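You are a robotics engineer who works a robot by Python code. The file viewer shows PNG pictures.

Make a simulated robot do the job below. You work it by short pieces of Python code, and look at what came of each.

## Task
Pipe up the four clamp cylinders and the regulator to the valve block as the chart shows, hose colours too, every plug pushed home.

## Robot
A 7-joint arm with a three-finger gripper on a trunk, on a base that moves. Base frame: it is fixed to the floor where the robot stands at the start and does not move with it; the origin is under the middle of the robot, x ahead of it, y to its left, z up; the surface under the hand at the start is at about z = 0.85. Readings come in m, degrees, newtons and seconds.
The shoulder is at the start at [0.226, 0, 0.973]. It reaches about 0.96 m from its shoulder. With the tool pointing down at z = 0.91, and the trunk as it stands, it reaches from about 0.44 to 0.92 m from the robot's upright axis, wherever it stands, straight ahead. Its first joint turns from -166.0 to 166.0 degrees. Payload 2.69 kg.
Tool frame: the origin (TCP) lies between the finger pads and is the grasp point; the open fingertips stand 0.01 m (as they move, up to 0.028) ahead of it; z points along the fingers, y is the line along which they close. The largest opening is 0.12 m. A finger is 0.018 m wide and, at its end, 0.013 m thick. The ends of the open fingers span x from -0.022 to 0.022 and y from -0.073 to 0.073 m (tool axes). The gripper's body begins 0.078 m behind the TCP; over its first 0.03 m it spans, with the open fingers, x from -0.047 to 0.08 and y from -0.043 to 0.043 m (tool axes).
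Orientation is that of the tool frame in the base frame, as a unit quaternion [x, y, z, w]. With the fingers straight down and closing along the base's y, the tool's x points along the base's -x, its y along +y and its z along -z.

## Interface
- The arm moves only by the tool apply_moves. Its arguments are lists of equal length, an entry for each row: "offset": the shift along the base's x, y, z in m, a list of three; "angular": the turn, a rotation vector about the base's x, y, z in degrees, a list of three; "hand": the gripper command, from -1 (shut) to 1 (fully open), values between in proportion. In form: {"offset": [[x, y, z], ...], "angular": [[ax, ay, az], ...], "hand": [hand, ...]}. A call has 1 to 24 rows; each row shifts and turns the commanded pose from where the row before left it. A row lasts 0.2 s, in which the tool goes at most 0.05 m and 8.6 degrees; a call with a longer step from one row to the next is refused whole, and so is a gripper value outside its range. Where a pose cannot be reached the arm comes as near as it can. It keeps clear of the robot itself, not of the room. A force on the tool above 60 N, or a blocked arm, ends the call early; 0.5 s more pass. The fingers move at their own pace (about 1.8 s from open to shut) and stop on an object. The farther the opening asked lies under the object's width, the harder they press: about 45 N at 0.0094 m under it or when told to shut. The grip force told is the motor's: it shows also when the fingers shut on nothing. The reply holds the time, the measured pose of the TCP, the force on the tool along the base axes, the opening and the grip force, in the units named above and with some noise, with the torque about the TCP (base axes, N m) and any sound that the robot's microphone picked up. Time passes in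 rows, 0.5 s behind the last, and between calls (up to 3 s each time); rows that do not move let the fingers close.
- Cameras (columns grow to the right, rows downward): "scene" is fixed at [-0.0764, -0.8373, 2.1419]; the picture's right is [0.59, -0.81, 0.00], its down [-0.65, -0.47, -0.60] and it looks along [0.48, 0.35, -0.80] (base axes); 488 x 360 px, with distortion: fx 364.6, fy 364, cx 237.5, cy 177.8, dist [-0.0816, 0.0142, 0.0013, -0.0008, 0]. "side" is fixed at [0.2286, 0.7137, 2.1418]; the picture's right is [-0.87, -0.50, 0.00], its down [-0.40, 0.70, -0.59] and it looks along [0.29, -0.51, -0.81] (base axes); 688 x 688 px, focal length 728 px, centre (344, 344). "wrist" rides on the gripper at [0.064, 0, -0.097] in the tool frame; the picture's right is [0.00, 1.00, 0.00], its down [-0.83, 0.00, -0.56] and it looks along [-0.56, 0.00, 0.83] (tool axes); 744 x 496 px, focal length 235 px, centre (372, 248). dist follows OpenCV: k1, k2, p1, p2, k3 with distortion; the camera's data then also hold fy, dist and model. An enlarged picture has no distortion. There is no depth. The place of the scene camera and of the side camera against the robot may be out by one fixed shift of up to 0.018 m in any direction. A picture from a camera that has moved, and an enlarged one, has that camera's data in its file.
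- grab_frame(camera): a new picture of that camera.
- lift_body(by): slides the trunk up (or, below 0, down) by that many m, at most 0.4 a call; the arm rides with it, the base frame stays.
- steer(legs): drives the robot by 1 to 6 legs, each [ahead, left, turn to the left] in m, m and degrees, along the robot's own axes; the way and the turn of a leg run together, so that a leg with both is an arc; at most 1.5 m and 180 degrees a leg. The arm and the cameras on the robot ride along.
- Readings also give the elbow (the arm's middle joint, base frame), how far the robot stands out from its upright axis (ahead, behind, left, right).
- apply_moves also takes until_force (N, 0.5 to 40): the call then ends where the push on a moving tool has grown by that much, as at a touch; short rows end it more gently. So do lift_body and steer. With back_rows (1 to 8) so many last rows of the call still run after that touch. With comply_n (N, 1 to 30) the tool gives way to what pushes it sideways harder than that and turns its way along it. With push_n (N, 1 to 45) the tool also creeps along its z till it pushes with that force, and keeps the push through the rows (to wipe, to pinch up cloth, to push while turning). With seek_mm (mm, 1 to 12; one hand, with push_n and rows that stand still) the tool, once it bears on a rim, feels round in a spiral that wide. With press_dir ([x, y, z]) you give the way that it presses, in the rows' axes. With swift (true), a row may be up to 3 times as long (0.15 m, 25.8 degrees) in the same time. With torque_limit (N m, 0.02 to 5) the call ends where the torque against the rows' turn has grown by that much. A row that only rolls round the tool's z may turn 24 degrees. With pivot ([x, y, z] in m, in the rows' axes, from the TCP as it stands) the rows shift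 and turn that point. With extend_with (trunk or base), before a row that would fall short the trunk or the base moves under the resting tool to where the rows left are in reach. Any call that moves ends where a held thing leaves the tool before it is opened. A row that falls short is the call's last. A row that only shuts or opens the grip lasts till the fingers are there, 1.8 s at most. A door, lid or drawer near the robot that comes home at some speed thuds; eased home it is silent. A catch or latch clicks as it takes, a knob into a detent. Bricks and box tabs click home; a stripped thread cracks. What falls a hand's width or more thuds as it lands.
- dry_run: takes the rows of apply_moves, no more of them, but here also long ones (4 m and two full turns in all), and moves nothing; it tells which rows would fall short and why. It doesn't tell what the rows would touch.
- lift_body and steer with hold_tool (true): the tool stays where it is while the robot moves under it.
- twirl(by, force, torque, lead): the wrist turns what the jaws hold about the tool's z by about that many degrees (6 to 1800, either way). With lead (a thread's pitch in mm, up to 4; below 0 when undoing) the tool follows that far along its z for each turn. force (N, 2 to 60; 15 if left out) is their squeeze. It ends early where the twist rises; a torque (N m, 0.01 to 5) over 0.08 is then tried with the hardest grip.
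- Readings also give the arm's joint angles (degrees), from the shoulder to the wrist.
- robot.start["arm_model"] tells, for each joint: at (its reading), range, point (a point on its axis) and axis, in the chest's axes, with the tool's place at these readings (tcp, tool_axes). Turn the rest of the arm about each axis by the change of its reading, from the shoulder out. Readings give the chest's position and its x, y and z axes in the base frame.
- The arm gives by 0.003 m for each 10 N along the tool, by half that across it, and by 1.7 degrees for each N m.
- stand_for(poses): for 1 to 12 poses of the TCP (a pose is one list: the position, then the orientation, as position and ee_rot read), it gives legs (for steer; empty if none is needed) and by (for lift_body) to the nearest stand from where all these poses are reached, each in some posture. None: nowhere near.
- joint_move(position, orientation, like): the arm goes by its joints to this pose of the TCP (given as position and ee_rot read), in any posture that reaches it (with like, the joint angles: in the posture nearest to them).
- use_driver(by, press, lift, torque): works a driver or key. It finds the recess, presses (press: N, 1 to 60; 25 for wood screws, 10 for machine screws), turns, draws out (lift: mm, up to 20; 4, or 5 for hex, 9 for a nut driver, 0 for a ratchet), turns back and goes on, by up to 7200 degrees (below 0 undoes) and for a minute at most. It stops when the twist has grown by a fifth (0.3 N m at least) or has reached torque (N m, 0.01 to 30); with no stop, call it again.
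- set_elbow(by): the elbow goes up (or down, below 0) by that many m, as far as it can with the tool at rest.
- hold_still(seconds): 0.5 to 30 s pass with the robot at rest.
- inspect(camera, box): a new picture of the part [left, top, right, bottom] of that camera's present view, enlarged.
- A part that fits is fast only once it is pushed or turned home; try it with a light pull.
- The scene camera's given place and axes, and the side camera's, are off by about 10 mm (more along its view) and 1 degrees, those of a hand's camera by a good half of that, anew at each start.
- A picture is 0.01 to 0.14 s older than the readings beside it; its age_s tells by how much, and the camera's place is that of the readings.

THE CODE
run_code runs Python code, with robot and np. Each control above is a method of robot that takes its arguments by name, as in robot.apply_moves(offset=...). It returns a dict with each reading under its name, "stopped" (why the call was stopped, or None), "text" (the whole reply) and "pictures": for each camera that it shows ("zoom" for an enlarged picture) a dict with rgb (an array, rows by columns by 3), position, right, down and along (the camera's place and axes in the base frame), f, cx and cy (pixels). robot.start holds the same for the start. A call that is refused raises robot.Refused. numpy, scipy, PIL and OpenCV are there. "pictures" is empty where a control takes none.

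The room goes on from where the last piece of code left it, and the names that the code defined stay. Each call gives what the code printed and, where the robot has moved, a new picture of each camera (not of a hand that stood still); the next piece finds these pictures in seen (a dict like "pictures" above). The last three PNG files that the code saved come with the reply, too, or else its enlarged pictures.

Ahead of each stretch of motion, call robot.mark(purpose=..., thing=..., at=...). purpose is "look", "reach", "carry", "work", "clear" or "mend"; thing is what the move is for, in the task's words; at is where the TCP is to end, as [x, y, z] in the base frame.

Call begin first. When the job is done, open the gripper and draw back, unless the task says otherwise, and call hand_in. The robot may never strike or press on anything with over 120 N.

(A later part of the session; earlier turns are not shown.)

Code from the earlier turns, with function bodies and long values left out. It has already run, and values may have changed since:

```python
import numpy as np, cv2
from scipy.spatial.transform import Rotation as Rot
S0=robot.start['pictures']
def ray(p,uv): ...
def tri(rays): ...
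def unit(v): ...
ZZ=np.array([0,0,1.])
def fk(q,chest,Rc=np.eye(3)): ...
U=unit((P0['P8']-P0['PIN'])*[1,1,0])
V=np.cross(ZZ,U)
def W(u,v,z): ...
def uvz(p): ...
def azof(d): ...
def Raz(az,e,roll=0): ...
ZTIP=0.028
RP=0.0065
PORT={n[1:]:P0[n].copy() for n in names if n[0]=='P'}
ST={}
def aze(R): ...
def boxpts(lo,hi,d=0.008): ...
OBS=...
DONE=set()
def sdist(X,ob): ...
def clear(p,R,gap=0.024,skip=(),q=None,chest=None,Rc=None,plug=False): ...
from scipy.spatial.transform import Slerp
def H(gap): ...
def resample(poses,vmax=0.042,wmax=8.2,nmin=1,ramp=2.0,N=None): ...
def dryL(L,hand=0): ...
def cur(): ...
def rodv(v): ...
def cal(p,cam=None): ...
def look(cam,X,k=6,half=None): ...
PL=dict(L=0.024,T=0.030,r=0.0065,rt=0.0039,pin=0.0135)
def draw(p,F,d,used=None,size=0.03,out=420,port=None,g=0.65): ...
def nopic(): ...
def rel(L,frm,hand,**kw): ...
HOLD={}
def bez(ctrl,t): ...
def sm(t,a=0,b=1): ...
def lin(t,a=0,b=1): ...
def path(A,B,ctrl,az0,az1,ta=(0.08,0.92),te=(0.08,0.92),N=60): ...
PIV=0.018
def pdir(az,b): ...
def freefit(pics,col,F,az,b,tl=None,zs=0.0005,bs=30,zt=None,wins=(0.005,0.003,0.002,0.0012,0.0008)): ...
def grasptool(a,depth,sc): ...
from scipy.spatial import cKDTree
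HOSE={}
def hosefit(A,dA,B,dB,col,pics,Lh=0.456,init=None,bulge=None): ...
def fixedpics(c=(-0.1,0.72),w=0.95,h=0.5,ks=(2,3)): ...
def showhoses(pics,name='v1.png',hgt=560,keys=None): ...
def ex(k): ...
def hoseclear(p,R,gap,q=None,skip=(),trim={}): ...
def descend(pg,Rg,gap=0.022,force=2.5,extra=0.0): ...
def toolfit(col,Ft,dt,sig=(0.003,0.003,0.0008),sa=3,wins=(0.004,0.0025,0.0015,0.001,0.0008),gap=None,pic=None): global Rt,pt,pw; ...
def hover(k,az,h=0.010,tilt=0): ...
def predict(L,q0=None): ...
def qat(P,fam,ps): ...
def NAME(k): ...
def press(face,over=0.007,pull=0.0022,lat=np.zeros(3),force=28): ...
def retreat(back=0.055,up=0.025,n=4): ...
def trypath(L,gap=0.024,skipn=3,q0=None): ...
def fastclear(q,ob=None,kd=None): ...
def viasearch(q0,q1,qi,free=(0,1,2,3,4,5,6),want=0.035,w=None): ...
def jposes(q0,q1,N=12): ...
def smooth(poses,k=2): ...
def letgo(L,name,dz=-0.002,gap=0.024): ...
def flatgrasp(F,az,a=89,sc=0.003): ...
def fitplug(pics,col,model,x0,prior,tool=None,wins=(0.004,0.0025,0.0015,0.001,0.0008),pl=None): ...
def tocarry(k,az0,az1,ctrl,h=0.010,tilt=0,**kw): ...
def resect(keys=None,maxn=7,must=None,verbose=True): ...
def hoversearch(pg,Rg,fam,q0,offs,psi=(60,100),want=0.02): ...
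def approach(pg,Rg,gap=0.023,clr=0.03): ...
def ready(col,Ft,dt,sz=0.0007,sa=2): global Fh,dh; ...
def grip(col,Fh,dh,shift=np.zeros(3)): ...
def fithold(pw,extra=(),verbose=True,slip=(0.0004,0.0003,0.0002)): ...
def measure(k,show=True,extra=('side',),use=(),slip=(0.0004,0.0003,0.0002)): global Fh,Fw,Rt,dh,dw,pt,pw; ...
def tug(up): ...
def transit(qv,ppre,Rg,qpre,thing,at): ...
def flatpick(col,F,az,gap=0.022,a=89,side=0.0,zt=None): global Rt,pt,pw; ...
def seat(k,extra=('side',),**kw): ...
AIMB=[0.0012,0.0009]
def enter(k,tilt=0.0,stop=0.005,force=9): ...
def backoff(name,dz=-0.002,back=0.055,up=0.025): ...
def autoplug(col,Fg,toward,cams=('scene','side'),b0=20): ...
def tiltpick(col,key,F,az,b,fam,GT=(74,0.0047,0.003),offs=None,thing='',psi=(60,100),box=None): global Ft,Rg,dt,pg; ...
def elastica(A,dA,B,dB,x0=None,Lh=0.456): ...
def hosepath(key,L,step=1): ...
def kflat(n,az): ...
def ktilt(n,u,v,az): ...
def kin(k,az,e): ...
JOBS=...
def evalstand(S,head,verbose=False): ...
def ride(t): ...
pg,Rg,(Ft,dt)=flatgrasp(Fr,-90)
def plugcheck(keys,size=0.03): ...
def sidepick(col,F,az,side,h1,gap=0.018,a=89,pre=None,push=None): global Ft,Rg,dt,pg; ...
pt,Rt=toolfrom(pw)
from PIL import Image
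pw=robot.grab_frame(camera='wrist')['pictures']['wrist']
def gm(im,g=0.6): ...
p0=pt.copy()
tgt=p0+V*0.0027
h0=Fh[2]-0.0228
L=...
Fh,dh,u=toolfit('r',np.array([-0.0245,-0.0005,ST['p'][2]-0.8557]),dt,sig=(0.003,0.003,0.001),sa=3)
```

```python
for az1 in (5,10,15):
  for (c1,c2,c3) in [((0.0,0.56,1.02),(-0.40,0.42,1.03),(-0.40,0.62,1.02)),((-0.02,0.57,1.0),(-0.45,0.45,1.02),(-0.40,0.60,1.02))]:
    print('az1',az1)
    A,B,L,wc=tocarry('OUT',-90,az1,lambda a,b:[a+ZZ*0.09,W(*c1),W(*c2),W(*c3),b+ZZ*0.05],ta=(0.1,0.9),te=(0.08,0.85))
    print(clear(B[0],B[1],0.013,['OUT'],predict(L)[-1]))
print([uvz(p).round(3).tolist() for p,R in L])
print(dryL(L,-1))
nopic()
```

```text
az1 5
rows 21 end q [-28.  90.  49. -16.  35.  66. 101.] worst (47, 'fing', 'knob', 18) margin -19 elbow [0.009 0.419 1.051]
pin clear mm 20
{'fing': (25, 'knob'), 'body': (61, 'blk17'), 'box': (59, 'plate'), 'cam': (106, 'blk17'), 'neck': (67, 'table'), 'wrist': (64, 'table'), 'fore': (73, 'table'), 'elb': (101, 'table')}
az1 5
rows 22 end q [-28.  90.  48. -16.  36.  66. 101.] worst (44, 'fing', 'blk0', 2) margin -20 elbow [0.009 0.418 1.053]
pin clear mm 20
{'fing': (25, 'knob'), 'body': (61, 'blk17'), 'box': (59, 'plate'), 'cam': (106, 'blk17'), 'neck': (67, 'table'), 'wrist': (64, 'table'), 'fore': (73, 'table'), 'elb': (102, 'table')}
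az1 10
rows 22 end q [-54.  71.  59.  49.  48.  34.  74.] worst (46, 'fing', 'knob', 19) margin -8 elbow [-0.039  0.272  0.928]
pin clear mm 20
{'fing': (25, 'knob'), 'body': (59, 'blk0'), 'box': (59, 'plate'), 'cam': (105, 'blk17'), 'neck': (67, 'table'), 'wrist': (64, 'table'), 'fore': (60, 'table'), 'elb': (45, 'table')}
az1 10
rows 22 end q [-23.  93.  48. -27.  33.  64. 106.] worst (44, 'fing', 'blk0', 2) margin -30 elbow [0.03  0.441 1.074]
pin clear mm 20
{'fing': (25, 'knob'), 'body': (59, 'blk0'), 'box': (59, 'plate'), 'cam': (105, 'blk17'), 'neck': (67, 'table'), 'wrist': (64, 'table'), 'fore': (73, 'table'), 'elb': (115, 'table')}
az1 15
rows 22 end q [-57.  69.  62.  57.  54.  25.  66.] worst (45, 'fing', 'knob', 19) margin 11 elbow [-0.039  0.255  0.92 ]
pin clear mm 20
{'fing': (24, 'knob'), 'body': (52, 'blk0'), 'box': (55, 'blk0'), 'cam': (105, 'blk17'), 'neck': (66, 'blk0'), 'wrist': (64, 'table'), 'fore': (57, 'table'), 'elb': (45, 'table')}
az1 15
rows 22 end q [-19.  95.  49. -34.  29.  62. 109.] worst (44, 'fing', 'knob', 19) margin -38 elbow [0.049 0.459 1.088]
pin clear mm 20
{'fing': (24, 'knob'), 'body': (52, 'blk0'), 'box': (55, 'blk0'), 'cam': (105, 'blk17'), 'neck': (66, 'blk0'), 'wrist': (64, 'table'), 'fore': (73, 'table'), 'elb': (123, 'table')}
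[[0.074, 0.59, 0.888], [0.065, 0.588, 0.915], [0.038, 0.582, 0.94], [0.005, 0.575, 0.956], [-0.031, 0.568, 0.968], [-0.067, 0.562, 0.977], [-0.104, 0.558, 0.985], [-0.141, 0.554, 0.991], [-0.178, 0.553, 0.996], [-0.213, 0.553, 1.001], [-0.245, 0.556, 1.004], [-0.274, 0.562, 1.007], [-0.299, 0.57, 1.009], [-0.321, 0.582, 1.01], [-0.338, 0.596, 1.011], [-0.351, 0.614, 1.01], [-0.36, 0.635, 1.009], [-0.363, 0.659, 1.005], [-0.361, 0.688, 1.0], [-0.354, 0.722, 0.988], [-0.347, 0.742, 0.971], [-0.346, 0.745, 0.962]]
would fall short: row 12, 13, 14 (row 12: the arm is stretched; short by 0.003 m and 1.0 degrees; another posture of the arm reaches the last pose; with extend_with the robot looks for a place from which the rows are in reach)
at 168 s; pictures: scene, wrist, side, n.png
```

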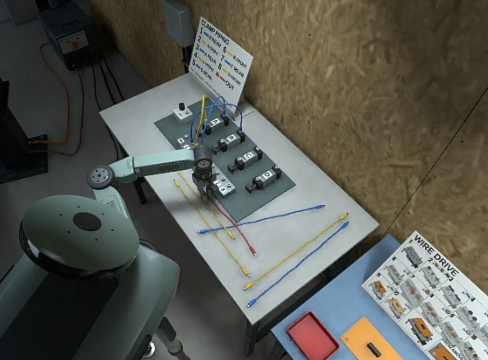

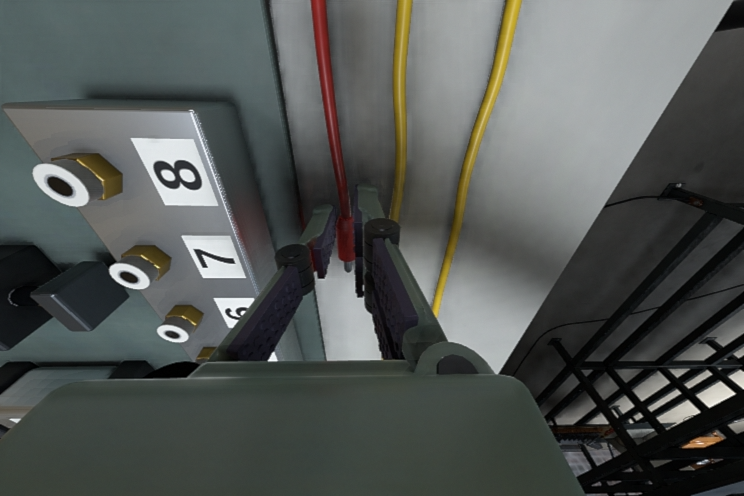

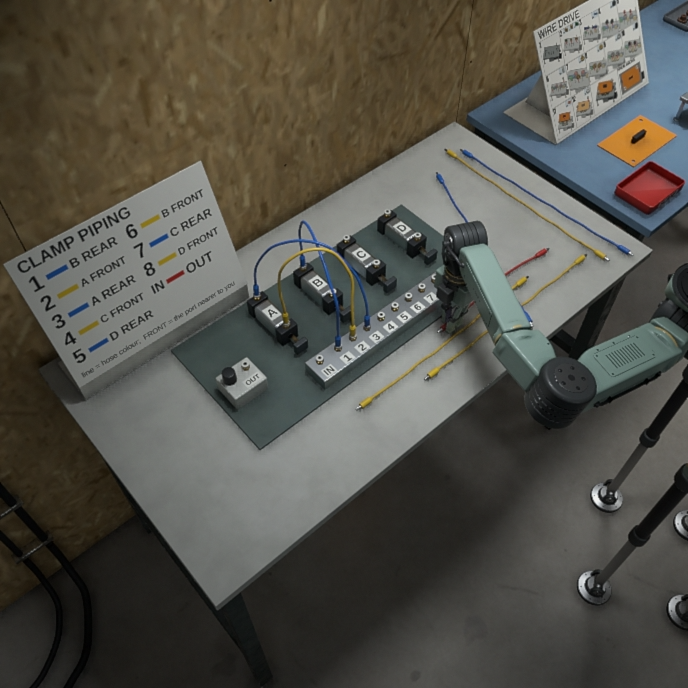

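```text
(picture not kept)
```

```python
A=cur(); best_=[]
for az1 in (8,14):
  for tae in (0.5,0.65):
    for tee in (0.5,0.7):
      for cs in [((0.02,0.56,1.02),(-0.42,0.44,1.02),(-0.40,0.60,1.02))]:
        B=hover('OUT',az1,0.010); L=resample(path(A,B,[A[0]+ZZ*0.09]+[W(*c) for c in cs]+[B[0]+ZZ*0.05],-90,az1,ta=(0.06,tae),te=(0.06,tee)),vmax=0.038)
        Q,wc,m=trypath(L[:-2],0.013,skipn=2); Q=predict(L)
        el=[clear(p,R,0.013,(),q)['elb'][0] for (p,R),q in zip(L[::3],Q[::3])]
        print(az1,tae,tee,len(L),wc,m,'J4min',Q[:,3].min().round(),'end',Q[-1].round(),'elb',min(el),'maxstep',np.abs(np.diff(Q,axis=0)).max().round())
```

```text
8 0.5 0.5 27 (38, 'fing', 'blk0', 2) 13 J4min 45.0 end [-51.  69.  50.  45.  55.  40.  74.] elb 62 maxstep 10.0
8 0.5 0.7 25 (39, 'fing', 'blk0', 2) 16 J4min 45.0 end [-51.  69.  49.  45.  57.  41.  73.] elb 37 maxstep 11.0
8 0.65 0.5 25 (40, 'fing', 'blk0', 2) 19 J4min 45.0 end [-52.  71.  55.  45.  50.  39.  76.] elb 43 maxstep 8.0
8 0.65 0.7 23 (43, 'fing', 'blk0', 2) 19 J4min 45.0 end [-51.  70.  52.  45.  54.  40.  74.] elb 46 maxstep 9.0
14 0.5 0.5 27 (38, 'fing', 'blk0', 2) 10 J4min 55.0 end [-54.  66.  54.  55.  63.  30.  64.] elb 61 maxstep 9.0
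14 0.5 0.7 25 (39, 'fing', 'blk0', 2) 14 J4min 55.0 end [-54.  66.  52.  55.  65.  31.  63.] elb 33 maxstep 12.0
14 0.65 0.5 25 (40, 'fing', 'blk0', 2) 19 J4min 55.0 end [-56.  68.  59.  55.  57.  28.  66.] elb 41 maxstep 10.0
14 0.65 0.7 24 (42, 'fing', 'blk0', 2) 19 J4min 55.0 end [-55.  67.  55.  55.  62.  30.  64.] elb 63 maxstep 9.0
at 168 s; pictures: none, as the robot has not moved
```

```python
for az1,tae,tee in ((10,0.65,0.7),(10,0.7,0.6),(10,0.72,0.72)):
    cs=((0.02,0.56,1.02),(-0.42,0.44,1.02),(-0.40,0.60,1.02))
    B=hover('OUT',az1,0.010); L=resample(path(A,B,[A[0]+ZZ*0.09]+[W(*c) for c in cs]+[B[0]+ZZ*0.05],-90,az1,ta=(0.06,tae),te=(0.06,tee)),vmax=0.040)
    Q=predict(L); print(len(L),Q[:,3].min())
    print([uvz(fk(q,ST['chest'],ST['Rc'])[2][3]).round(2).tolist() for q in Q[::2]],uvz(fk(Q[-1],ST['chest'],ST['Rc'])[2][3]).round(3))
    print([clear(p,R,0.013,(),q)['elb'][0] for (p,R),q in zip(L,Q)])
    print(dryL(L,-1))
```

```text
23 48.96099611151744
[[-0.05, 0.25, 1.1], [-0.05, 0.23, 1.11], [-0.05, 0.2, 1.1], [-0.05, 0.17, 1.08], [-0.05, 0.14, 1.06], [-0.05, 0.12, 1.03], [-0.05, 0.11, 1.01], [-0.04, 0.11, 0.98], [-0.04, 0.12, 0.94], [-0.04, 0.19, 0.92], [-0.04, 0.26, 0.93], [-0.03, 0.28, 0.92]] [-0.034  0.278  0.918]
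[200, 218, 221, 221, 221, 221, 221, 221, 221, 221, 221, 221, 221, 221, 220, 207, 187, 157, 117, 90, 65, 45, 38]
every row is in reach
24 48.96134930949912
[[-0.05, 0.25, 1.1], [-0.05, 0.23, 1.11], [-0.06, 0.2, 1.09], [-0.06, 0.17, 1.07], [-0.06, 0.15, 1.04], [-0.05, 0.14, 1.02], [-0.05, 0.13, 0.99], [-0.04, 0.13, 0.96], [-0.04, 0.14, 0.93], [-0.04, 0.16, 0.92], [-0.05, 0.23, 0.93], [-0.04, 0.27, 0.93]] [-0.037  0.275  0.923]
[200, 217, 221, 221, 221, 221, 221, 221, 221, 220, 218, 215, 212, 207, 200, 191, 178, 161, 145, 119, 92, 68, 48, 42]
every row is in reach
23 48.96119441238904
[[-0.05, 0.25, 1.1], [-0.05, 0.23, 1.11], [-0.05, 0.2, 1.1], [-0.06, 0.17, 1.08], [-0.06, 0.15, 1.06], [-0.05, 0.15, 1.04], [-0.05, 0.14, 1.01], [-0.05, 0.14, 0.99], [-0.05, 0.15, 0.95], [-0.04, 0.19, 0.92], [-0.04, 0.26, 0.93], [-0.04, 0.28, 0.92]] [-0.036  0.276  0.921]
[200, 217, 221, 221, 221, 221, 221, 221, 221, 221, 221, 221, 221, 216, 206, 193, 175, 151, 118, 91, 66, 47, 40]
every row is in reach
at 168 s; pictures: scene, wrist, side
```

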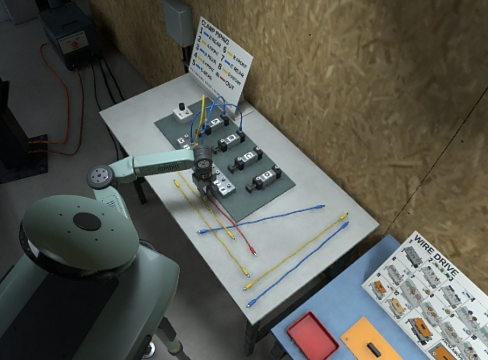

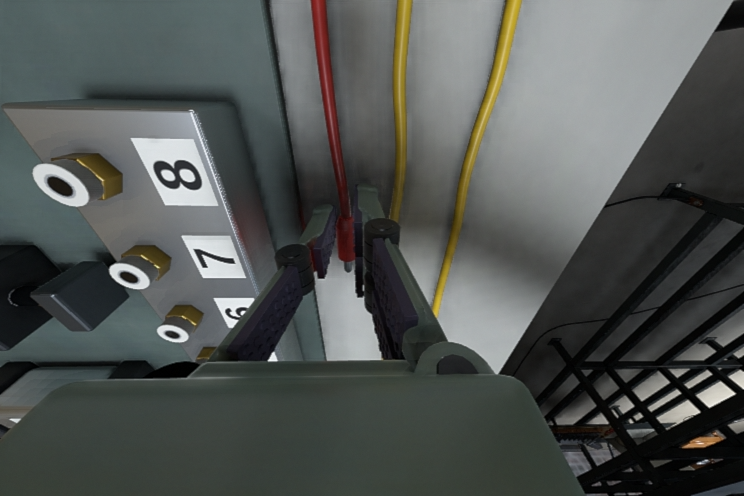

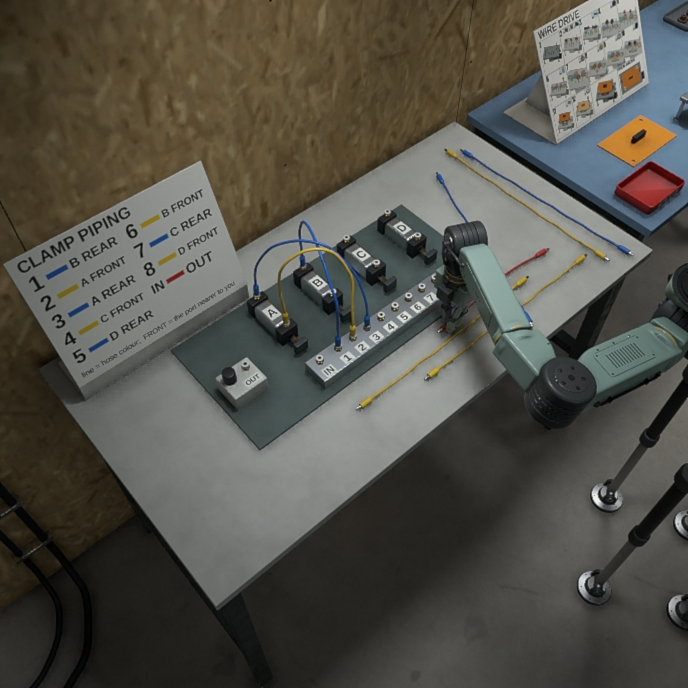

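```python
az1,tae,tee=10,0.7,0.6
B=hover('OUT',az1,0.010); L=resample(path(A,B,[A[0]+ZZ*0.09]+[W(*c) for c in cs]+[B[0]+ZZ*0.05],-90,az1,ta=(0.06,tae),te=(0.06,tee)),vmax=0.040)
robot.mark(purpose='carry',thing='red hose plug to regulator OUT',at=B[0].tolist())
r=rel(L,A,-1); print(uvz(r['elbow']))
measure('OUT',extra=('side','scene'))
```

```text
t 173.7 uvz [-0.3483  0.7458  0.96  ] az/e/roll [9.9 0.2 0.6] F [-0.2 -0.1 -0.8] gap 0.0127 grip 44.9 q [-53  70  55  48  53  36  73] S [0.302 0.207 1.031] stop: None ["joints allow a turn about the tool's z of: [100.0, -290.0]"]
[-0.03517351  0.27805718  0.9242    ]
resect ['OUT', 'BF'] E [ 0.2  0.6 -0.1 -0.2 -0.1 -1.3] res 0.2
slip mm [-0.02  0.02  0.01] pitch 1.2 yaw -1.0 n [52]
tool [-0.3474  0.7445  0.9598] [9.9 0.3 0.6] tip-port [0.2 0.7 7.7] face-port [ 0.3  0.5 20.9] dir [-0.009  0.013 -1.   ]
at 174 s; pictures: scene, wrist, side, v1.png
```

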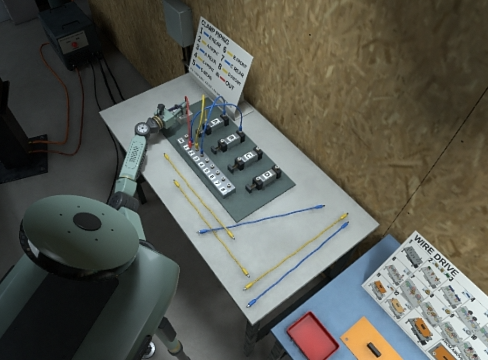

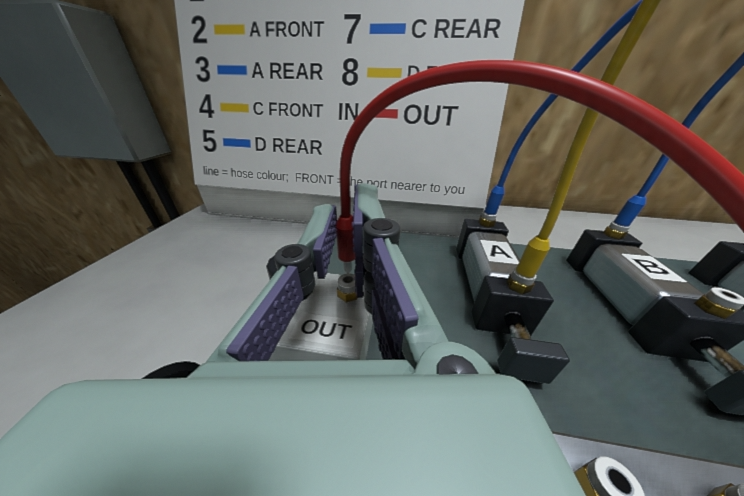

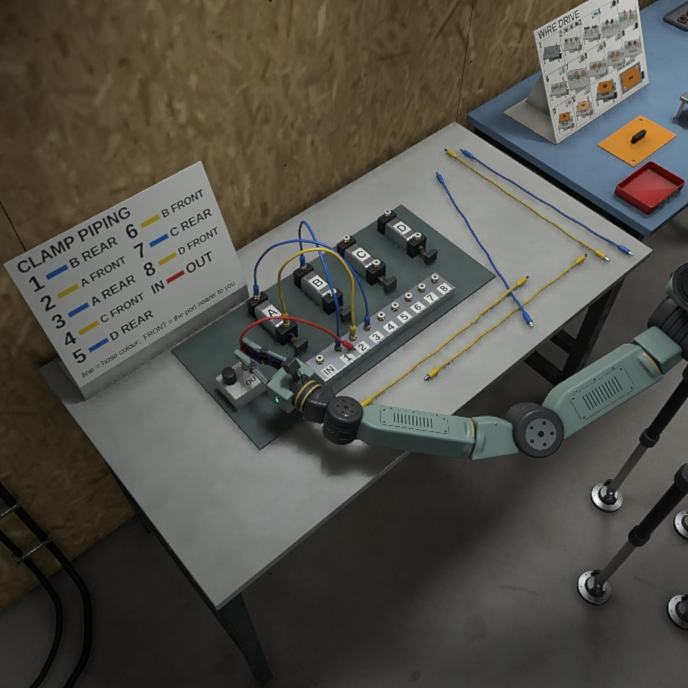

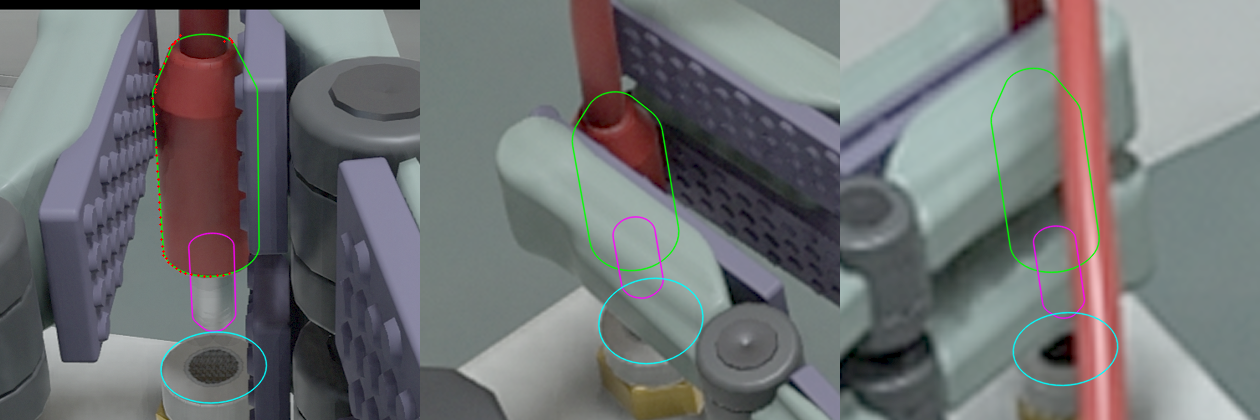

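```python
r=seat('OUT',extra=('side','scene'))
```

```text
{'fing': (7, 'knob')}
t 176.1 uvz [-0.3488  0.7441  0.9467] az/e/roll [9.9 0.9 1. ] F [-0.8  3.5  2.7] gap 0.0127 grip 45.4 q [-53  69  55  48  53  36  73] S [0.302 0.207 1.031] stop: None ["joints allow a turn about the tool's z of: [100.0, -280.0]"]
t 179.2 uvz [-0.3496  0.7452  0.9402] az/e/roll [9.7 1.7 1.1] F [ 3.6 -2.  -3.8] gap 0.0127 grip 44.7 q [-53  69  55  47  53  37  73] S [0.302 0.207 1.031] stop: None ['mean force: [-2.67, -2.38, -3.18]', "joints allow a turn about the tool's z of: [100.0, -280.0]", 'heard: snap']
resect [] E [0. 0. 0. 0. 0. 0.] res None
slip mm [ 0.02  0.   -0.  ] pitch 1.8 yaw -1.0 n [51]
tool [-0.3496  0.7445  0.9409] [9.6 1.8 1.2] tip-port [ -1.4   0.  -11.7] face-port [-1.5  0.   1.5] dir [ 0.003 -0.    -1.   ]
at 179 s; pictures: scene, wrist, side, v1.png
```

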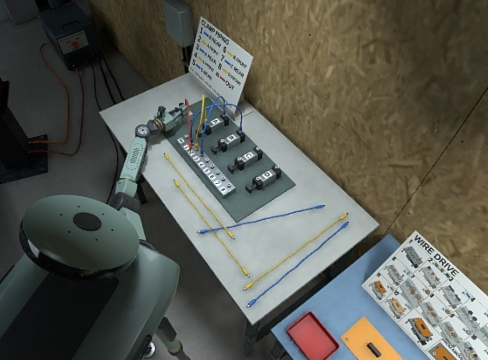

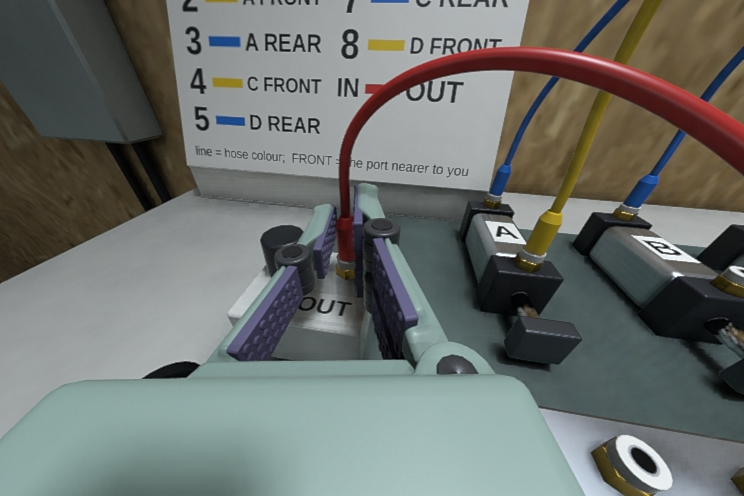

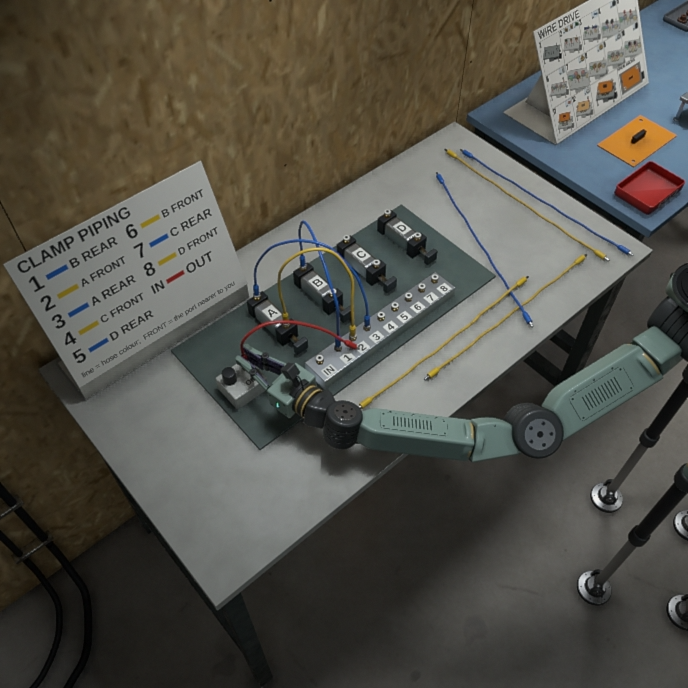

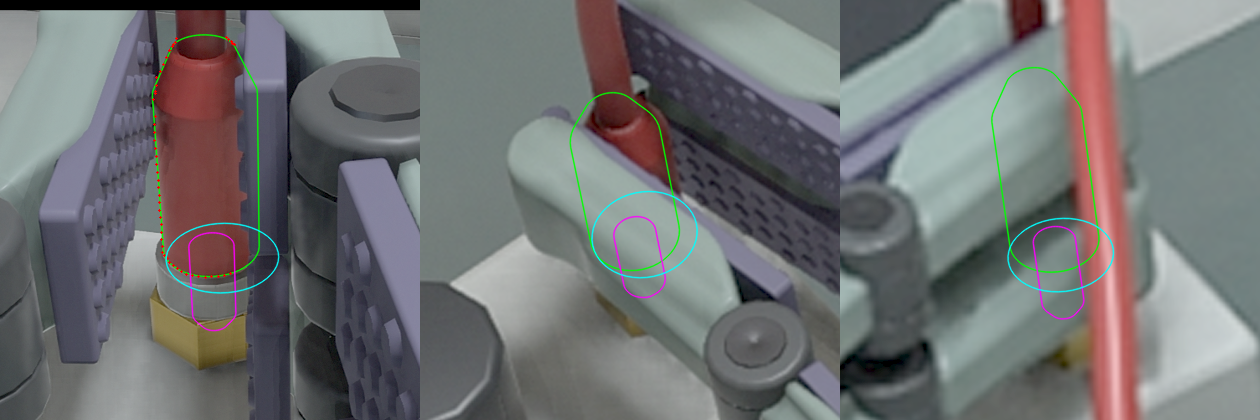

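```python
DONE.add('OUT')
ps=cal(S0['side'],'side'); pc=cal(S0['scene'],'scene')
X=tri([(ps['position'],ray(ps,(355,346))),(pc['position'],ray(pc,(192,149)))]) if False else None
a=robot.inspect(camera='side',box=[300,290,414,404])['pictures']['zoom']; b=robot.inspect(camera='scene',box=[155,115,236,175])['pictures']['zoom']
Image.fromarray(gm(a['rgb'])).save('v1.png'); Image.fromarray(gm(b['rgb'])).resize((976,720),Image.LANCZOS).save('v2.png')
```

```text
at 179 s; pictures: v1.png, v2.png
```

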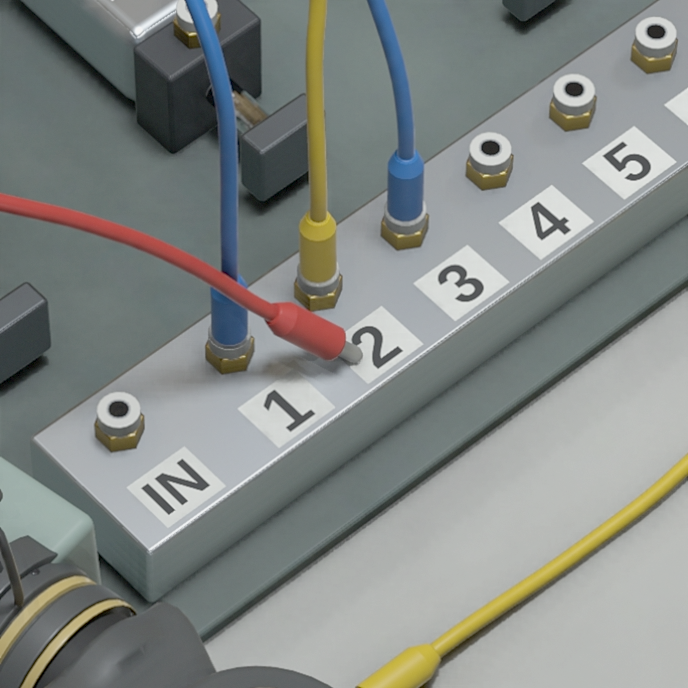

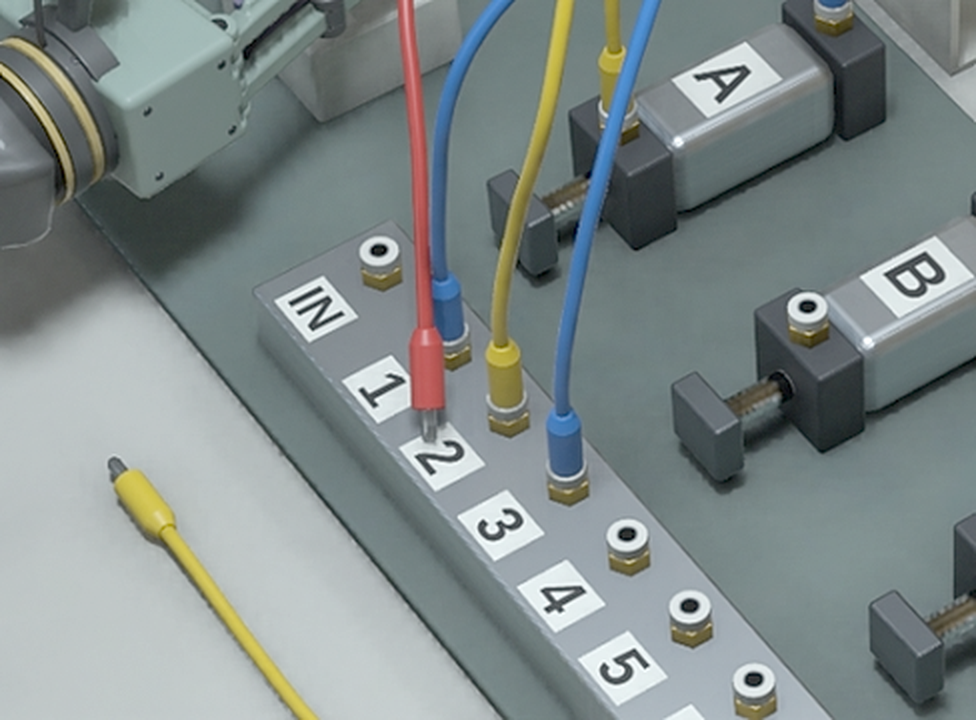

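```python
a['cam']='side'; b['cam']='scene'; ca,cb=cal(a),cal(b)
sb=b['rgb'].shape[1]/976
tip,e1=tri([ray(ca,(357,357)),ray(cb,(429*sb,440*sb))]); face,e2=tri([ray(ca,(338,343)),ray(cb,(428*sb,404*sb))]); rear,e3=tri([ray(ca,(274,314)),ray(cb,(425*sb,330*sb))])
print(uvz(tip),uvz(face),uvz(rear),e1,e2,e3)
d=unit(tip-rear); azr=azof(-d); br=np.degrees(np.arcsin(-d[2])); print(azr,br)
ps_=[look('side',face),look('scene',face)]
F,az,bb,us=freefit(ps_,'r',tip-d*PL['pin'],azr,br,zs=0.003,zt=0.890)
Image.fromarray(np.hstack([draw(p,F,pdir(az,bb),u,out=400) for p,u in zip(ps_,us)])).save('v1.png')
print({k:uvz(PORT[k]).round(4) for k in ('IN','1','2','3')}, PL, ZTIP, RP, PIV, AIMB)
```

```text
[-0.14098473  0.65241314  0.8901592 ] [-0.14727326  0.65641802  0.90120488] [-0.16480368  0.66895766  0.9198028 ] [np.float64(1.8407846947314997e-05), np.float64(1.8407846947425318e-05)] [np.float64(0.0009452249845020748), np.float64(0.00094522498450203)] [np.float64(8.6556284223715e-05), np.float64(8.655628422366196e-05)]
55.21636212601323 45.6277073096129
plug [-0.148   0.6577  0.8992] az 55.7 tilt 45.5 low mm -1.6 n [84, 96] cost 7.5
{'IN': array([-0.2235,  0.6829,  0.9034]), '1': array([-0.1734,  0.6827,  0.9034]), '2': array([-0.1323,  0.6827,  0.9034]), '3': array([-0.0912,  0.6826,  0.9034])} {'L': 0.0236, 'T': 0.0295, 'r': 0.00635, 'rt': 0.0038, 'pin': 0.0132} 0.028 0.0065 0.018 [0.0012, 0.0009]
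at 179 s; pictures: v1.png
```

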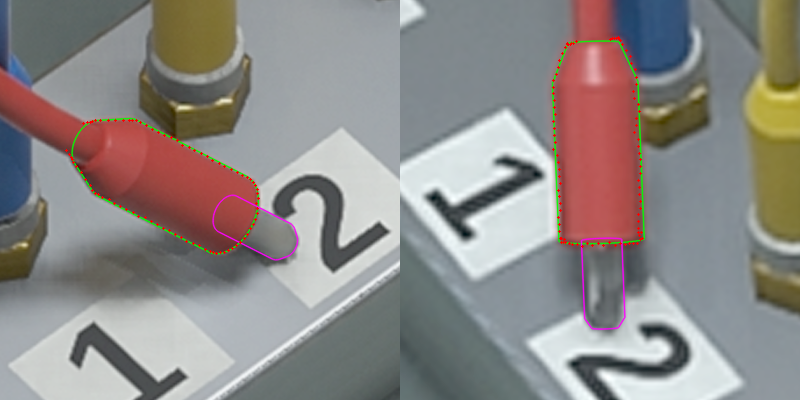

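```python
RRp=(F.copy(),az,bb)
def finepts(gap):
    g=gap/2; d=0.0025
    return {'fp':boxpts((-0.022,g,-0.005),(-0.004,g+0.013,0.028),d),'fh':boxpts((0.004,g,-0.005),(0.022,g+0.013,0.028),d),'th':boxpts((-0.009,-g-0.013,-0.005),(0.009,-g,0.028),d),
            'fprox':boxpts((-0.023,g,-0.08),(0.023,g+0.021,-0.005),0.005),'tprox':boxpts((-0.011,-g-0.021,-0.08),(0.011,-g,-0.005),0.005)}
def dense(X,n=4): 
    t=np.linspace(0,len(X)-1,(len(X)-1)*n+1); return np.stack([np.interp(t,np.arange(len(X)),X[:,i]) for i in range(3)],1)
UVZ=np.array([U,V,ZZ])
def fined(X,skip=(),hskip=()):
    """distance of world points to blocks, fittings, seated plugs and hoses"""
    Y=X@UVZ.T; best=(9,'')
    D=sdist(X,OBS).min(0); i=D.argmin(); best=(D[i],OBS[i][0])
    for k,P in PORT.items():
        if k in skip: continue
        c=uvz(P); rr=np.hypot(Y[:,0]-c[0],Y[:,1]-c[1])
        if rr.min()>0.05: continue
        for r0,z1 in [(0.0087,-0.007),(0.0075,0.0)]+([(0.00635,0.0245),(0.0045,0.030)] if k in DONE else []):
            a_=rr-r0; b_=Y[:,2]-c[2]-z1; dd=np.hypot(np.maximum(a_,0),np.maximum(b_,0))+np.minimum(np.maximum(a_,b_),0); best=min(best,(dd.min(),'p'+k))
    for h,kd in HKD.items():
        if h not in hskip: best=min(best,(kd.query(X)[0].min()-0.003,'h'+h))
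    return round(best[0]*1000,1),best[1]
def mkhkd():
    global HKD; HKD={h:cKDTree(dense(X)) for h,X in HOSE.items()}
mkhkd()
def fineclear(p,R,gap,**kw): return {k:fined(X@R.T+p,**kw) for k,X in finepts(gap).items()}
def rollpose(F,az,b,phi,a,depth,sc):
    d=pdir(az,b); R=rodv(d*np.radians(phi))@Raz(az,180-a-b); return F-R@grasptool(a,depth,sc)[0],R
for phi in (-75,-60,-45,-30,0,30,45,60,75):
    for a_,dep in ((74,0.0047),(80,0.005)):
        p,R=rollpose(F,az,bb,phi,a_,dep,0.003); print(phi,a_,np.round(aze(R)),fineclear(p,R,0.02))
```

```text
-75 74 [125.  23. -43.] {'fp': (np.float64(-5.9), 'blk0'), 'fh': (np.float64(-5.7), 'p1'), 'th': (np.float64(3.7), 'p2'), 'fprox': (np.float64(1.1), 'p2'), 'tprox': (np.float64(-1.8), 'p2')}
-75 80 [125.  18. -43.] {'fp': (np.float64(-5.7), 'blk0'), 'fh': (np.float64(-5.8), 'p1'), 'th': (np.float64(1.5), 'p2'), 'fprox': (np.float64(-1.0), 'p2'), 'tprox': (np.float64(-2.4), 'p2')}
-60 74 [107.  36. -37.] {'fp': (np.float64(-5.1), 'blk0'), 'fh': (np.float64(-5.6), 'p1'), 'th': (np.float64(8.0), 'p2'), 'fprox': (np.float64(-4.1), 'p2'), 'tprox': (np.float64(-1.5), 'h2')}
-60 80 [107.  30. -37.] {'fp': (np.float64(-5.4), 'p2'), 'fh': (np.float64(-5.5), 'p1'), 'th': (np.float64(6.4), 'p2'), 'fprox': (np.float64(-5.9), 'p2'), 'tprox': (np.float64(-1.0), 'h2')}
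-45 74 [ 91.  47. -30.] {'fp': (np.float64(-5.7), 'p2'), 'fh': (np.float64(-6.0), 'p1'), 'th': (np.float64(14.1), 'p1'), 'fprox': (np.float64(-5.7), 'p2'), 'tprox': (np.float64(-1.3), 'h2')}
-45 80 [ 91.  41. -30.] {'fp': (np.float64(-5.9), 'p2'), 'fh': (np.float64(-5.5), 'p1'), 'th': (np.float64(13.3), 'p2'), 'fprox': (np.float64(-5.4), 'p2'), 'tprox': (np.float64(-2.2), 'h3')}
-30 74 [ 78.  55. -21.] {'fp': (np.float64(-5.4), 'p2'), 'fh': (np.float64(-5.7), 'p1'), 'th': (np.float64(14.2), 'p1'), 'fprox': (np.float64(-5.0), 'p2'), 'tprox': (np.float64(9.8), 'h2')}
-30 80 [ 78.  49. -21.] {'fp': (np.float64(-5.5), 'p2'), 'fh': (np.float64(-5.3), 'p1'), 'th': (np.float64(14.6), 'p1'), 'fprox': (np.float64(-4.0), 'p2'), 'tprox': (np.float64(12.2), 'h2')}
0 74 [56. 60.  0.] {'fp': (np.float64(-1.0), 'p2'), 'fh': (np.float64(-2.7), 'p1'), 'th': (np.float64(10.5), 'p1'), 'fprox': (np.float64(-1.8), 'h2'), 'tprox': (np.float64(21.5), 'h1')}
0 80 [56. 54. -0.] {'fp': (np.float64(-1.0), 'p2'), 'fh': (np.float64(-2.8), 'p1'), 'th': (np.float64(10.8), 'p1'), 'fprox': (np.float64(-2.4), 'h2'), 'tprox': (np.float64(24.8), 'h1')}
30 74 [33. 55. 21.] {'fp': (np.float64(-0.0), 'p2'), 'fh': (np.float64(0.9), 'p1'), 'th': (np.float64(2.3), 'p1'), 'fprox': (np.float64(8.1), 'h1'), 'tprox': (np.float64(22.9), 'p1')}
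30 80 [33. 49. 21.] {'fp': (np.float64(0.2), 'p2'), 'fh': (np.float64(1.0), 'p1'), 'th': (np.float64(3.8), 'p1'), 'fprox': (np.float64(11.7), 'h2'), 'tprox': (np.float64(26.5), 'p1')}
45 74 [20. 47. 30.] {'fp': (np.float64(1.3), 'p2'), 'fh': (np.float64(2.4), 'p1'), 'th': (np.float64(-1.9), 'p1'), 'fprox': (np.float64(10.6), 'h1'), 'tprox': (np.float64(21.5), 'blk0')}
45 80 [20. 41. 30.] {'fp': (np.float64(1.9), 'p2'), 'fh': (np.float64(2.6), 'p1'), 'th': (np.float64(0.2), 'p1'), 'fprox': (np.float64(15.7), 'h1'), 'tprox': (np.float64(21.0), 'blk0')}
60 74 [ 5. 36. 37.] {'fp': (np.float64(3.5), 'p2'), 'fh': (np.float64(3.8), 'h1'), 'th': (np.float64(-4.8), 'p1'), 'fprox': (np.float64(13.8), 'h1'), 'tprox': (np.float64(14.1), 'blk0')}
60 80 [ 5. 30. 37.] {'fp': (np.float64(4.7), 'p2'), 'fh': (np.float64(4.2), 'p1'), 'th': (np.float64(-2.9), 'p1'), 'fprox': (np.float64(19.0), 'h1'), 'tprox': (np.float64(12.8), 'blk0')}
75 74 [-14.  23.  43.] {'fp': (np.float64(8.1), 'p2'), 'fh': (np.float64(4.9), 'h1'), 'th': (np.float64(-6.2), 'p1'), 'fprox': (np.float64(16.6), 'h1'), 'tprox': (np.float64(7.9), 'blk0')}
75 80 [-14.  18.  43.] {'fp': (np.float64(9.5), 'p2'), 'fh': (np.float64(5.3), 'h1'), 'th': (np.float64(-5.9), 'p1'), 'fprox': (np.float64(21.9), 'h1'), 'tprox': (np.float64(6.2), 'blk0')}
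at 179 s; pictures: none, as the robot has not moved
```

```python
for phi in (20,30,38,45,52,60):
    for a_,dep,sc_1 in ((85,0.0045,0.003),(90,0.0045,0.003),(90,0.0045,0.002)):
        p,R=rollpose(F,az,bb,phi,a_,dep,sc_1); c=fineclear(p,R,0.018); print(phi,a_,sc_1,np.round(aze(R)),{k:(float(v[0]),v[1]) for k,v in c.items()})
```

```text
20 85 0.003 [41. 47. 14.] {'fp': (0.0, 'p2'), 'fh': (-0.7, 'p1'), 'th': (6.9, 'p1'), 'fprox': (7.9, 'h2'), 'tprox': (29.6, 'p1')}
20 90 0.003 [41. 42. 14.] {'fp': (0.3, 'p2'), 'fh': (-0.7, 'p1'), 'th': (8.3, 'p1'), 'fprox': (9.2, 'h2'), 'tprox': (32.9, 'p1')}
20 90 0.002 [41. 42. 14.] {'fp': (0.1, 'p2'), 'fh': (-0.4, 'p1'), 'th': (8.6, 'p1'), 'fprox': (9.2, 'h2'), 'tprox': (33.2, 'p1')}
30 85 0.003 [33. 44. 21.] {'fp': (1.6, 'p2'), 'fh': (0.2, 'p1'), 'th': (5.0, 'p1'), 'fprox': (14.4, 'h2'), 'tprox': (29.7, 'blk0')}
30 90 0.003 [33. 39. 21.] {'fp': (1.8, 'p2'), 'fh': (-0.0, 'p1'), 'th': (6.7, 'p1'), 'fprox': (16.2, 'h2'), 'tprox': (29.5, 'blk0')}
30 90 0.002 [33. 39. 21.] {'fp': (1.8, 'p2'), 'fh': (0.4, 'p1'), 'th': (7.0, 'p1'), 'fprox': (16.3, 'h2'), 'tprox': (29.1, 'blk0')}
38 85 0.003 [27. 40. 26.] {'fp': (2.6, 'p2'), 'fh': (0.8, 'p1'), 'th': (3.4, 'p1'), 'fprox': (19.2, 'h1'), 'tprox': (25.5, 'blk0')}
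38 90 0.003 [27. 35. 26.] {'fp': (3.0, 'p2'), 'fh': (0.9, 'p1'), 'th': (5.4, 'p1'), 'fprox': (21.9, 'h2'), 'tprox': (25.3, 'blk0')}
38 90 0.002 [27. 35. 26.] {'fp': (3.0, 'p2'), 'fh': (1.0, 'p1'), 'th': (5.7, 'p1'), 'fprox': (22.0, 'h2'), 'tprox': (24.9, 'blk0')}
45 85 0.003 [20. 36. 30.] {'fp': (3.7, 'p2'), 'fh': (1.4, 'p1'), 'th': (2.1, 'p1'), 'fprox': (20.7, 'h1'), 'tprox': (21.5, 'blk0')}
45 90 0.003 [20. 31. 30.] {'fp': (4.4, 'p2'), 'fh': (1.9, 'p1'), 'th': (4.2, 'p1'), 'fprox': (25.3, 'h1'), 'tprox': (21.3, 'blk0')}
45 90 0.002 [20. 31. 30.] {'fp': (4.4, 'p2'), 'fh': (1.8, 'p1'), 'th': (4.6, 'p1'), 'fprox': (25.9, 'h1'), 'tprox': (20.9, 'blk0')}
52 85 0.003 [13. 31. 34.] {'fp': (5.1, 'p2'), 'fh': (2.3, 'p1'), 'th': (0.8, 'p1'), 'fprox': (22.2, 'h1'), 'tprox': (17.4, 'blk0')}
52 90 0.003 [13. 27. 34.] {'fp': (6.0, 'p2'), 'fh': (2.8, 'p1'), 'th': (3.1, 'p1'), 'fprox': (26.9, 'h1'), 'tprox': (17.0, 'blk0')}
52 90 0.002 [13. 27. 34.] {'fp': (6.1, 'p2'), 'fh': (2.7, 'p1'), 'th': (3.4, 'p1'), 'fprox': (27.4, 'h1'), 'tprox': (16.6, 'blk0')}
60 85 0.003 [ 5. 26. 37.] {'fp': (7.0, 'p2'), 'fh': (3.3, 'p1'), 'th': (-0.5, 'p1'), 'fprox': (24.1, 'h1'), 'tprox': (12.7, 'blk0')}
60 90 0.003 [ 5. 21. 37.] {'fp': (8.2, 'p2'), 'fh': (3.5, 'h1'), 'th': (1.8, 'p1'), 'fprox': (27.0, 'blk0'), 'tprox': (12.0, 'blk0')}
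60 90 0.002 [ 5. 21. 37.] {'fp': (8.3, 'p2'), 'fh': (3.7, 'p1'), 'th': (2.2, 'p1'), 'fprox': (26.5, 'blk0'), 'tprox': (11.6, 'blk0')}
at 179 s; pictures: none, as the robot has not moved
```

```python
d=pdir(az,bb)
pics=fixedpics((-0.25,0.71),0.35,0.25)+[cal(ST['w'])]
HOSE['OUT']=hosefit(*ex('OUT'),F-d*PL['T'],-d,'r',pics,Lh=0.30); print(uvz(HOSE['OUT'][::5]).round(3).tolist())
showhoses(pics,keys=['OUT'],hgt=420); mkhkd()
GT=(89,0.0047,0.0028); PHI=53
pg,Rg=rollpose(F,az,bb,PHI,*GT); Ft,dt=grasptool(*GT); print(uvz(pg),aze(Rg),fineclear(pg,Rg,0.018,hskip=('OUT',)))
A=cur(); hz=unit(A[1][:,2]*[1,1,0]); ph=pg-Rg[:,2]*0.035
def slpath(A,B,ctrl,t0=0.1,t1=0.9,N=60):
    sl=Slerp([0,1],Rot.from_matrix([A[1],B[1]]))
    return [(bez([A[0]]+list(ctrl)+[B[0]],t),sl(0.5*(sm(t,t0,t1)+lin(t,t0,t1))).as_matrix()) for t in np.linspace(0,1,N+1)]
Lr=resample(slpath(A,(ph,Rg),[A[0]-hz*0.09,A[0]-hz*0.12+U*0.04+ZZ*0.03,ph-Rg[:,2]*0.05],0.15,0.9),vmax=0.034)
Q=predict(Lr)
for (p,R),q in zip(Lr,Q):
    c=clear(p,R,0.02,(),q); k=min(c,key=lambda k:c[k][0]); print(uvz(p).round(3),np.round(aze(R)),q.round(),k,c[k],'elb',c['elb'][0],hoseclear(p,R,0.02,q))
print(dryL(Lr))
```

```text
[[-0.351, 0.766, 0.943], [-0.352, 0.766, 0.976], [-0.336, 0.761, 1.003], [-0.308, 0.752, 1.017], [-0.278, 0.738, 1.016], [-0.251, 0.722, 1.007], [-0.225, 0.708, 0.99], [-0.203, 0.695, 0.969], [-0.183, 0.682, 0.946], [-0.165, 0.669, 0.92]]
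[-0.16473952  0.64695853  0.92687715] (np.float64(12.302097634199715), np.float64(27.005193097953136), np.float64(34.032198923338875)) {'fp': (np.float64(6.0), 'p2'), 'fh': (np.float64(2.5), 'p1'), 'th': (np.float64(2.3), 'p1'), 'fprox': (np.float64(26.1), 'h1'), 'tprox': (np.float64(16.2), 'blk0')}
[-0.348  0.737  0.94 ] [10.  2.  1.] [-54.  68.  56.  49.  53.  37.  72.] fing (0, 'pOUT') elb 36 (5, 'fing', 'OUT')
[-0.342  0.713  0.942] [10.  2.  1.] [-59.  67.  58.  56.  55.  36.  68.] fing (17, 'knob') elb 52 (25, 'fing', 'OUT')
[-0.328  0.683  0.946] [9. 3. 3.] [-67.  66.  63.  65.  57.  35.  60.] fing (27, 'blk17') elb 83 (55, 'fing', 'OUT')
[-0.307  0.657  0.951] [9. 7. 7.] [-73.  69.  69.  74.  59.  35.  48.] fing (51, 'blk0') elb 121 (59, 'fing', 'OUT')
[-0.282  0.636  0.956] [ 9. 12. 13.] [-79.  74.  74.  80.  60.  36.  36.] fing (42, 'pIN') elb 157 (55, 'fing', 'OUT')
[-0.254  0.619  0.959] [ 9. 16. 19.] [-83.  78.  77.  86.  59.  38.  25.] fing (44, 'blk0') elb 186 (52, 'fing', 'OUT')
[-0.224  0.606  0.959] [10. 21. 26.] [-85.  81.  80.  90.  57.  41.  16.] fing (44, 'blk0') elb 208 (48, 'fing', 'OUT')
[-0.192  0.6    0.955] [11. 25. 32.] [-87.  84.  82.  94.  56.  43.   9.] fing (38, 'p1') elb 221 (44, 'fing', '1')
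[-0.171  0.609  0.946] [12. 27. 34.] [-87.  85.  83.  96.  55.  42.   5.] fing (28, 'blk0') elb 217 (35, 'fing', '1')
[-0.168  0.616  0.942] [12. 27. 34.] [-86.  85.  84.  96.  56.  41.   4.] fing (22, 'blk0') elb 212 (27, 'fing', 'OUT')
every row is in reach
at 179 s; pictures: scene, wrist, side, v1.png
```

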